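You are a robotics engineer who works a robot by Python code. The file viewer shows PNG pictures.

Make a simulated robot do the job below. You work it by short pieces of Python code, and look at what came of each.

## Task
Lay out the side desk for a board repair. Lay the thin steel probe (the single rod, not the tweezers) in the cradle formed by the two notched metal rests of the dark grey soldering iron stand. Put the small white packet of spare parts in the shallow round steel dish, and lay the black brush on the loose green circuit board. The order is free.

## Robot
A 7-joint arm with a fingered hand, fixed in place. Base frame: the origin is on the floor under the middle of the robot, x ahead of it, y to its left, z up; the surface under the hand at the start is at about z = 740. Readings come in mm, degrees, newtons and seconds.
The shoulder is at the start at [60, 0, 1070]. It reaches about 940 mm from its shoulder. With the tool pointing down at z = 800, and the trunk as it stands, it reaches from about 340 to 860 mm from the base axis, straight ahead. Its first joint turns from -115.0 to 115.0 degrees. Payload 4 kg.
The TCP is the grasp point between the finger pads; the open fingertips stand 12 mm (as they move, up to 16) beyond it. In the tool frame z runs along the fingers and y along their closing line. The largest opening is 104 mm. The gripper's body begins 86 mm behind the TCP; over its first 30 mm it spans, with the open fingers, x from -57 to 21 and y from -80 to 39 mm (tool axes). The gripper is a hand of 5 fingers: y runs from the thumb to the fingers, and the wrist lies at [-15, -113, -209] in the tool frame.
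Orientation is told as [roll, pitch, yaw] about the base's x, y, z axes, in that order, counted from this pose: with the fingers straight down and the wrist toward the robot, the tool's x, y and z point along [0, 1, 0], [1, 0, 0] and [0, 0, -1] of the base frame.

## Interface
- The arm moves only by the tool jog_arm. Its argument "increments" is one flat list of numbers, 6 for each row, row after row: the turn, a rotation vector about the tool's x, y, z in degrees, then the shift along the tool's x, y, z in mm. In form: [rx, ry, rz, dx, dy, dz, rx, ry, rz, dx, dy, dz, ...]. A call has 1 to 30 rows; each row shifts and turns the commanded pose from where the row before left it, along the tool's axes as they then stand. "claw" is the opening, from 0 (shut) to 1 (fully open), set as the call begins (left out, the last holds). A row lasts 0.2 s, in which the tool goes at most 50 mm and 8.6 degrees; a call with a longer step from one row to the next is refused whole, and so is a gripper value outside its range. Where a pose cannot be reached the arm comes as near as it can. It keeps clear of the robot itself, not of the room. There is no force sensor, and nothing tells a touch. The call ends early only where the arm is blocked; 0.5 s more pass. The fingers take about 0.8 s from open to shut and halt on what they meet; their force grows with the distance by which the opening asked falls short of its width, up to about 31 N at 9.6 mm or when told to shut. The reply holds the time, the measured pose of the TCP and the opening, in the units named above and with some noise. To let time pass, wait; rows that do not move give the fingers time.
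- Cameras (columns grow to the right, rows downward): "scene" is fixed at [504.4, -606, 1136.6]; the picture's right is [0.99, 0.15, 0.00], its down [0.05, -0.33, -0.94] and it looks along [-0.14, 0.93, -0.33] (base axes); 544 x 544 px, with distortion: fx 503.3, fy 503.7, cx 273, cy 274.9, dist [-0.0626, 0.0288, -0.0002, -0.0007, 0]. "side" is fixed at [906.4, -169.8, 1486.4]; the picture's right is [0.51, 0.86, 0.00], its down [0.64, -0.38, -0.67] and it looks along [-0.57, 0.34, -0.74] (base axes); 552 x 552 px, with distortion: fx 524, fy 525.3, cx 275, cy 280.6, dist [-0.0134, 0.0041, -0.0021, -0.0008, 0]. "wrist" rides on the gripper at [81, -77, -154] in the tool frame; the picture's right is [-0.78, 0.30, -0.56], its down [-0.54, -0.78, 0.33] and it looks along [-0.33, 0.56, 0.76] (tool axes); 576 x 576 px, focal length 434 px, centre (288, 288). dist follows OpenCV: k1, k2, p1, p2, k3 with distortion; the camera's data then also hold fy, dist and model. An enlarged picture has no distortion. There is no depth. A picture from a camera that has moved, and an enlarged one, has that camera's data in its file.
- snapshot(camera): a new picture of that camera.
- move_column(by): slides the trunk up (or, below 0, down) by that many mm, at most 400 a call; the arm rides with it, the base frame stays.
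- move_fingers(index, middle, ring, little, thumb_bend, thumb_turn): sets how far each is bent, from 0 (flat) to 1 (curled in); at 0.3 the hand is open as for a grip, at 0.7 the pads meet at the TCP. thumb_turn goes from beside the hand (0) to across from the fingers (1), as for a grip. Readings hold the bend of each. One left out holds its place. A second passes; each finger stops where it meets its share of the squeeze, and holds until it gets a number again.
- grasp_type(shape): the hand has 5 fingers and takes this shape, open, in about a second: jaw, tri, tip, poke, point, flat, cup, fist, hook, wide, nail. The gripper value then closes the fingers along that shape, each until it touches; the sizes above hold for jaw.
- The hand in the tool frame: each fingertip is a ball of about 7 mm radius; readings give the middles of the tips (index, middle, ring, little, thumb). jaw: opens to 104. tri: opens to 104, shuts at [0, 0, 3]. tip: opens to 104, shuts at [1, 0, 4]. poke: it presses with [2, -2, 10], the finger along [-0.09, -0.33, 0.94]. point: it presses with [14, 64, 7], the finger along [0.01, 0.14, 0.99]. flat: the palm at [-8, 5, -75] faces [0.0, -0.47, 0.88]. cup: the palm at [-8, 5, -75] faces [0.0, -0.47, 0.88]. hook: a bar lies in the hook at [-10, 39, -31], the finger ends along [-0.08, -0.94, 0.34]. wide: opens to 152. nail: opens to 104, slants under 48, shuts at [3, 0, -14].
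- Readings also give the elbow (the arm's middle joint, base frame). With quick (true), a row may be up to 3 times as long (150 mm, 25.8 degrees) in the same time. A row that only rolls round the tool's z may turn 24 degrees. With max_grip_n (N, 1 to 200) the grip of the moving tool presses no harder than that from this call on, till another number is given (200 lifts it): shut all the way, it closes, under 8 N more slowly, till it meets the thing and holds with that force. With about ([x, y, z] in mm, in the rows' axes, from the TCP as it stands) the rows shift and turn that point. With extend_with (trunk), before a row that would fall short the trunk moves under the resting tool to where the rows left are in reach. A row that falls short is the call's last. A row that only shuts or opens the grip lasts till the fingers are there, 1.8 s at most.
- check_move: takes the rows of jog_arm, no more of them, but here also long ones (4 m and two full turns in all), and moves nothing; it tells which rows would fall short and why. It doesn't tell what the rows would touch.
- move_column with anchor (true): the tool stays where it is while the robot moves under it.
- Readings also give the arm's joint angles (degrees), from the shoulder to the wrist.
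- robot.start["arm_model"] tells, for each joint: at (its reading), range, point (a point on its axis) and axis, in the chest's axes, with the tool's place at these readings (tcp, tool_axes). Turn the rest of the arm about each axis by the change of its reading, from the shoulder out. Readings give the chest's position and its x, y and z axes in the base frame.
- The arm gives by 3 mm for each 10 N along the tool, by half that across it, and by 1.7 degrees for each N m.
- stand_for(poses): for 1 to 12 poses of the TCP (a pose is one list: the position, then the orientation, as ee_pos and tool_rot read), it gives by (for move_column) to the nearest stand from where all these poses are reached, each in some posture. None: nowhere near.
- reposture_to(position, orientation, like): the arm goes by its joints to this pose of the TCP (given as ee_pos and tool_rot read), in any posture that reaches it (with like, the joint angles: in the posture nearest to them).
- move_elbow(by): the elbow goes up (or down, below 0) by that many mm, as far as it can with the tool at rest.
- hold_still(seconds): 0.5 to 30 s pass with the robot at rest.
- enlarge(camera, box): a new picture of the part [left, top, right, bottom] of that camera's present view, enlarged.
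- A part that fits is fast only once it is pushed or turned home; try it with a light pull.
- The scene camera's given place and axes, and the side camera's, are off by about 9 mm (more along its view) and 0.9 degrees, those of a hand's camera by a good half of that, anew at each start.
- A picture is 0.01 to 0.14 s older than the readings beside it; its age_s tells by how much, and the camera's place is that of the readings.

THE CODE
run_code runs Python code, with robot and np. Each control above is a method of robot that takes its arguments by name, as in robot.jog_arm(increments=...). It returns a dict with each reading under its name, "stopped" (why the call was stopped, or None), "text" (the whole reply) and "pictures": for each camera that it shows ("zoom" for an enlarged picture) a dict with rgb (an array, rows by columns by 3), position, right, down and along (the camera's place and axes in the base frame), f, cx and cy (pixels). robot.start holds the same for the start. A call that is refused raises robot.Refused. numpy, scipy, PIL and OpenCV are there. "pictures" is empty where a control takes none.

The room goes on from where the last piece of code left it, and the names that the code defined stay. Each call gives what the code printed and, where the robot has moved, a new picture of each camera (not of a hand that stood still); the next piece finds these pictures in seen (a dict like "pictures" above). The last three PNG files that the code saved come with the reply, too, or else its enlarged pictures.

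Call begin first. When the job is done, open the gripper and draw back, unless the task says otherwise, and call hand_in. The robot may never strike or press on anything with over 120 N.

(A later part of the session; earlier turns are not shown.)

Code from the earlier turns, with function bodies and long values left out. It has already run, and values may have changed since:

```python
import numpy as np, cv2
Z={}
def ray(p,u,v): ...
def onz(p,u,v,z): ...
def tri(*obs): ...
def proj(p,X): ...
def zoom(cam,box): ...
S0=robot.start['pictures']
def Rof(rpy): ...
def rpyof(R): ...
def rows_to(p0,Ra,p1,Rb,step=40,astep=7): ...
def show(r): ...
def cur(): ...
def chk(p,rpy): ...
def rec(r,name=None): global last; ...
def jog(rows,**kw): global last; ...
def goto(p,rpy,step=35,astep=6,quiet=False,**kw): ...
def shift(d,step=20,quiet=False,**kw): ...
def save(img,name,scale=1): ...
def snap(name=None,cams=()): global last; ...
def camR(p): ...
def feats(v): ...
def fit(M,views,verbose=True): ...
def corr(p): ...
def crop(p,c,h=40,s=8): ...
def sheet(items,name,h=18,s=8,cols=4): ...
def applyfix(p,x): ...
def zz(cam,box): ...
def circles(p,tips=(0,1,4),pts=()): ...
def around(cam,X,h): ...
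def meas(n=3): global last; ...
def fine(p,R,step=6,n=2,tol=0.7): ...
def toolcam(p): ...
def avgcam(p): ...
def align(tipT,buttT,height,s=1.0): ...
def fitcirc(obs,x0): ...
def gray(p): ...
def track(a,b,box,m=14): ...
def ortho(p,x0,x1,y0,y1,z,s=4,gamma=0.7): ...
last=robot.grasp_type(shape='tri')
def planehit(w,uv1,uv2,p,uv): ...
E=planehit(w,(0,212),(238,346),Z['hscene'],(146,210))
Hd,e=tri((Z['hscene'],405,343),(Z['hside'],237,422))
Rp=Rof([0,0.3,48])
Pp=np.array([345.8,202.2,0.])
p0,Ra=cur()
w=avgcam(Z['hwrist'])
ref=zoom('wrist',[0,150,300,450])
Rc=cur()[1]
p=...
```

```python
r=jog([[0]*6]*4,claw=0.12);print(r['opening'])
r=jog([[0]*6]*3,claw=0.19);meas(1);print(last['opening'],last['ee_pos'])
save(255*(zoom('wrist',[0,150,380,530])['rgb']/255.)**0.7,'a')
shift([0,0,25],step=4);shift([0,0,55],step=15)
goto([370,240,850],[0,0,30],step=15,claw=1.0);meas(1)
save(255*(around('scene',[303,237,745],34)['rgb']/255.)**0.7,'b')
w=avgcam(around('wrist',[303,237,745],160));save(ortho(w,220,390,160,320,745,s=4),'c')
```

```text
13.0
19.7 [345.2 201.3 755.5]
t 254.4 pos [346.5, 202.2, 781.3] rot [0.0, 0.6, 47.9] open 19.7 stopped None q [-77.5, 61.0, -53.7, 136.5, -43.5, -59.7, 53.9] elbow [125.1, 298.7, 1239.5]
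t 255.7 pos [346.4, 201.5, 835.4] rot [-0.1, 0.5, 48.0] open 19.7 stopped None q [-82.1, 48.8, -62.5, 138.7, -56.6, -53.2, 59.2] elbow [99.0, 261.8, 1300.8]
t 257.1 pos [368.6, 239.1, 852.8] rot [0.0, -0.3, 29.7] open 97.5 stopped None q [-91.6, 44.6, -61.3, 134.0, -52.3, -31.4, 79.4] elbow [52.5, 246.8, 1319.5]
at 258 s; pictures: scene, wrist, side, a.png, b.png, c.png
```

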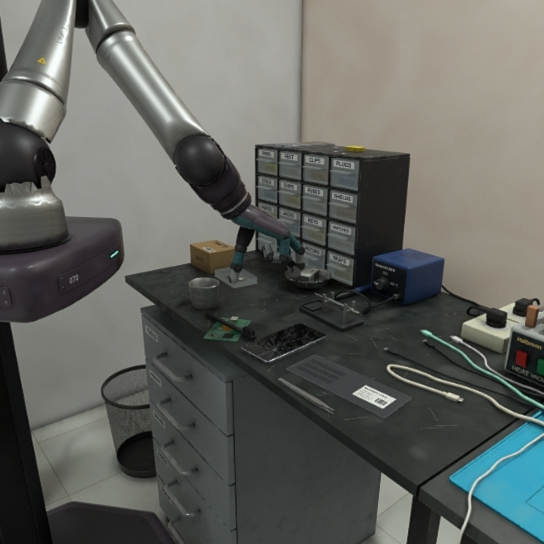

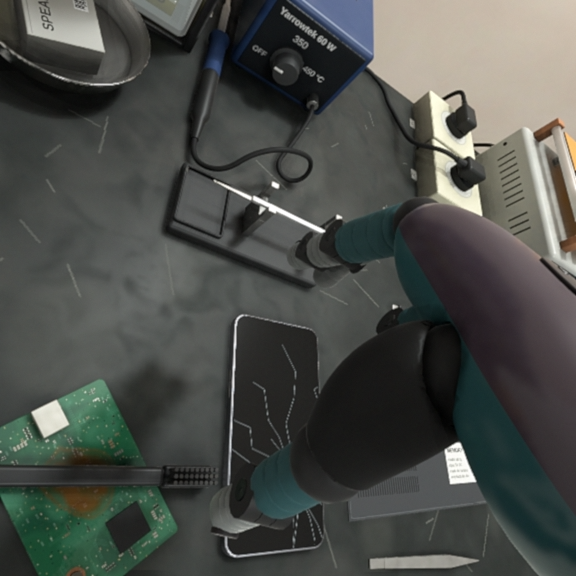

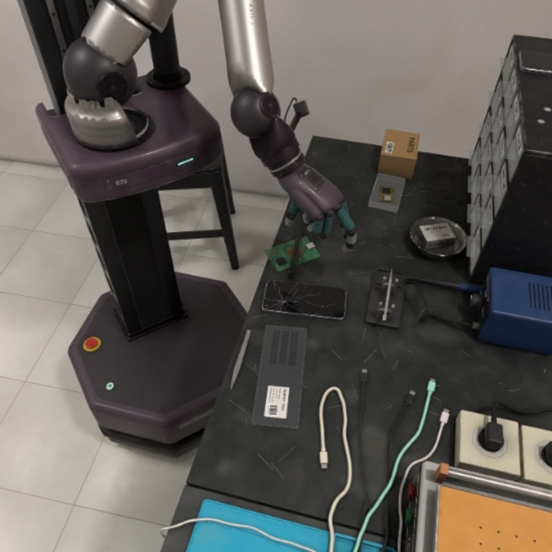

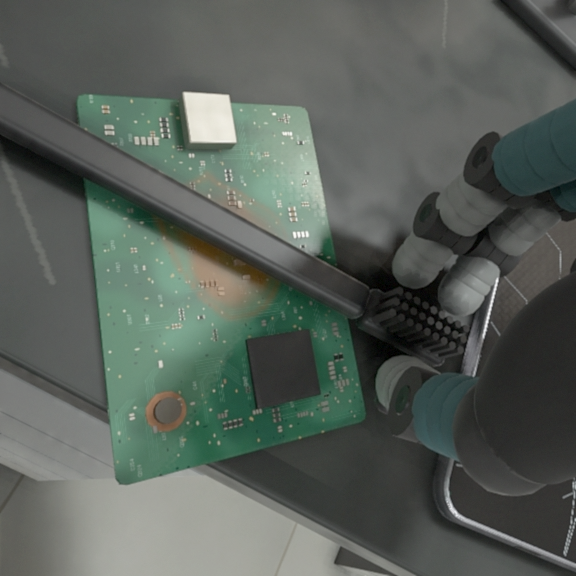

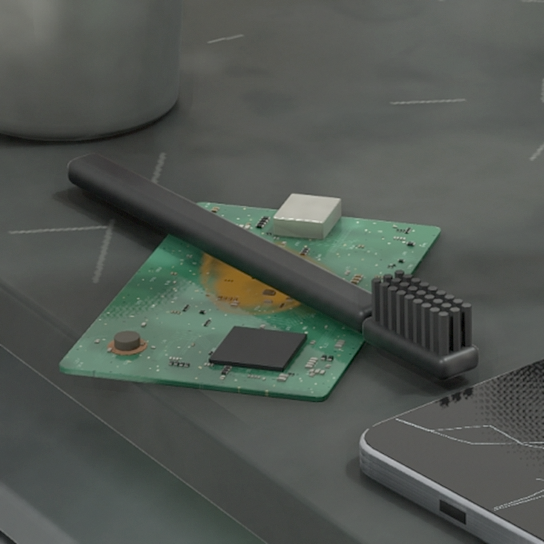

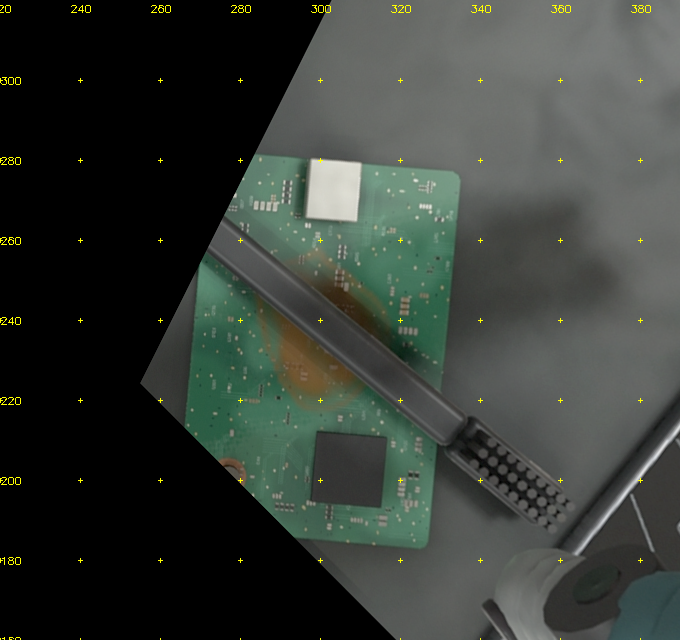

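```python
goto([340,290,930],[0,0,15],step=20)
last=robot.grasp_type(shape='jaw')
goto([240,400,985],[0,0,0],step=25,claw=1.0)
last=robot.hold_still(seconds=5);show(last)
s1=robot.snapshot(camera='scene')['pictures']['scene'];s2=robot.snapshot(camera='side')['pictures']['side']
def dif(a,b):
    a=cv2.GaussianBlur(gray(a),(3,3),0);b=cv2.GaussianBlur(gray(b),(3,3),0);b*=np.median(a/(b+1e-3))
    return np.clip(abs(a-b)*5,0,255)
save(np.hstack([cv2.resize(dif(S0['scene'],s1),(552,552)),dif(S0['side'],s2)]),'a')
save(255*(zoom('side',[255,195,475,345])['rgb']/255.)**0.75,'b')
save(255*(zoom('scene',[190,230,380,370])['rgb']/255.)**0.75,'c')
```

```text
t 262.0 pos [340.8, 289.5, 930.2] rot [0.2, 0.3, 15.1] open 97.5 stopped None q [-82.0, 14.8, -30.2, 127.7, -56.8, 17.7, 91.1] elbow [73.4, 88.4, 1407.4]
t 265.1 pos [239.9, 400.8, 984.3] rot [0.0, -0.3, -0.3] open 97.6 stopped None q [-96.6, 18.9, -19.1, 108.6, -39.5, 52.8, 103.5] elbow [47.6, 113.9, 1399.0]
t 270.2 pos [239.9, 400.9, 984.0] rot [0.0, -0.2, -0.3] open 97.6 stopped None q [-96.5, 18.9, -19.1, 108.6, -39.4, 52.7, 103.4] elbow [47.6, 113.9, 1399.0]
at 271 s; pictures: scene, wrist, side, a.png, b.png, c.png
```

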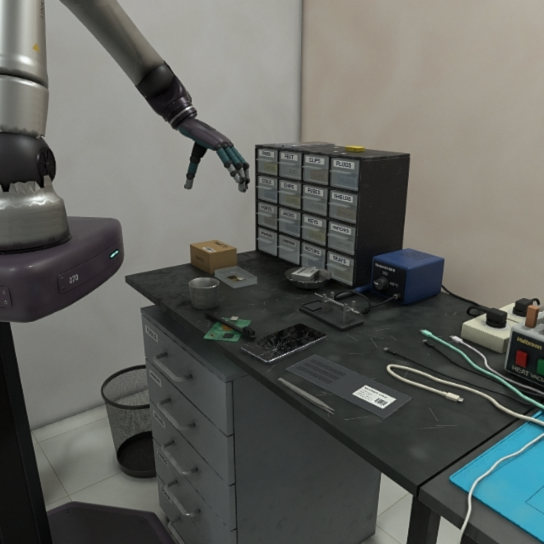

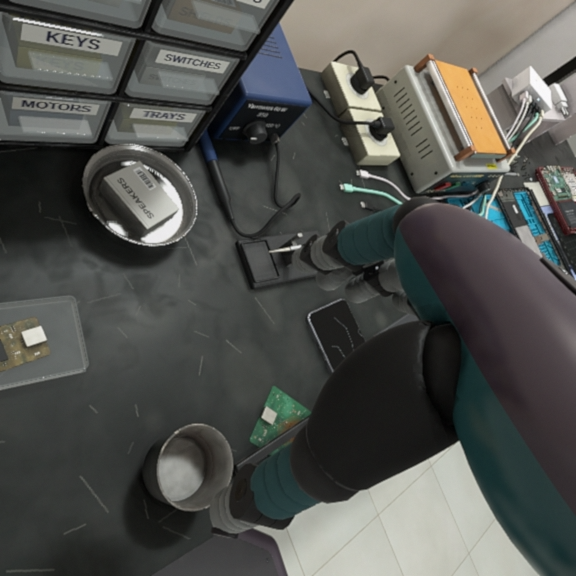

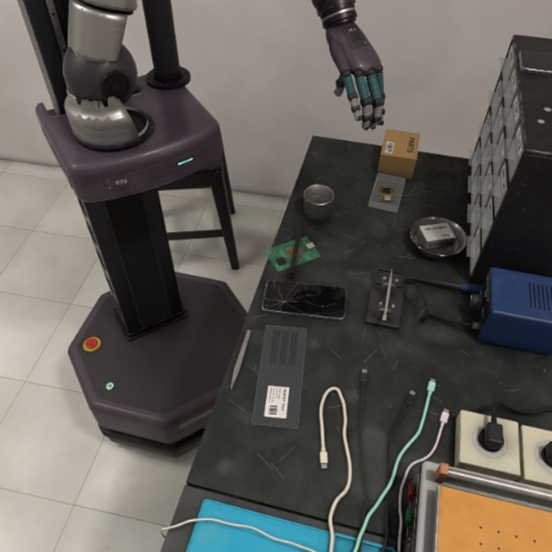

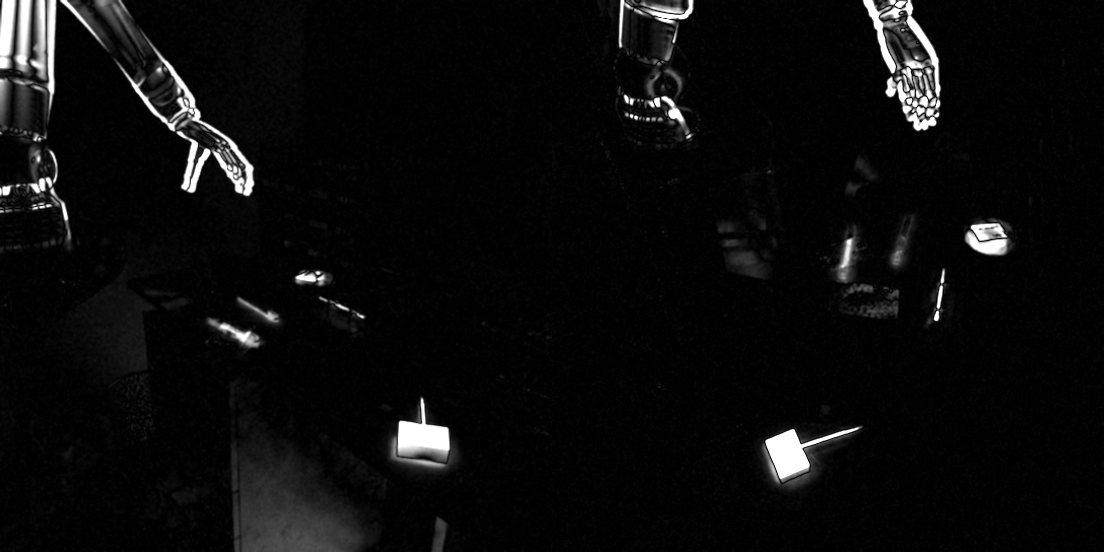

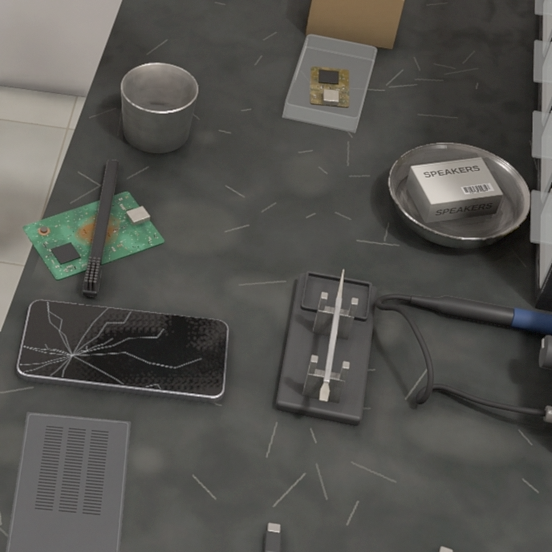

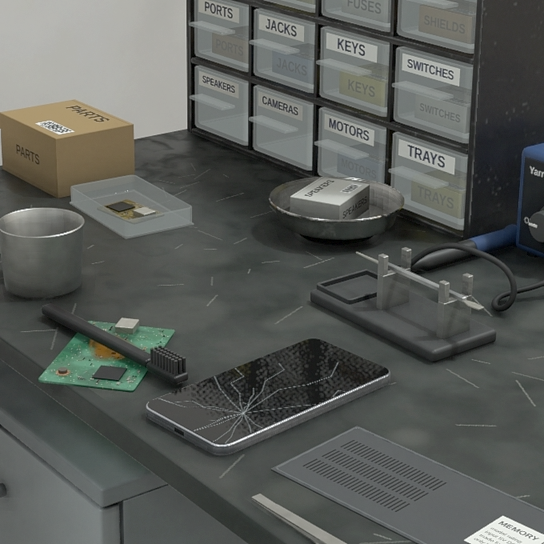

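Request:
hand_in()

```text
Handed in.
```

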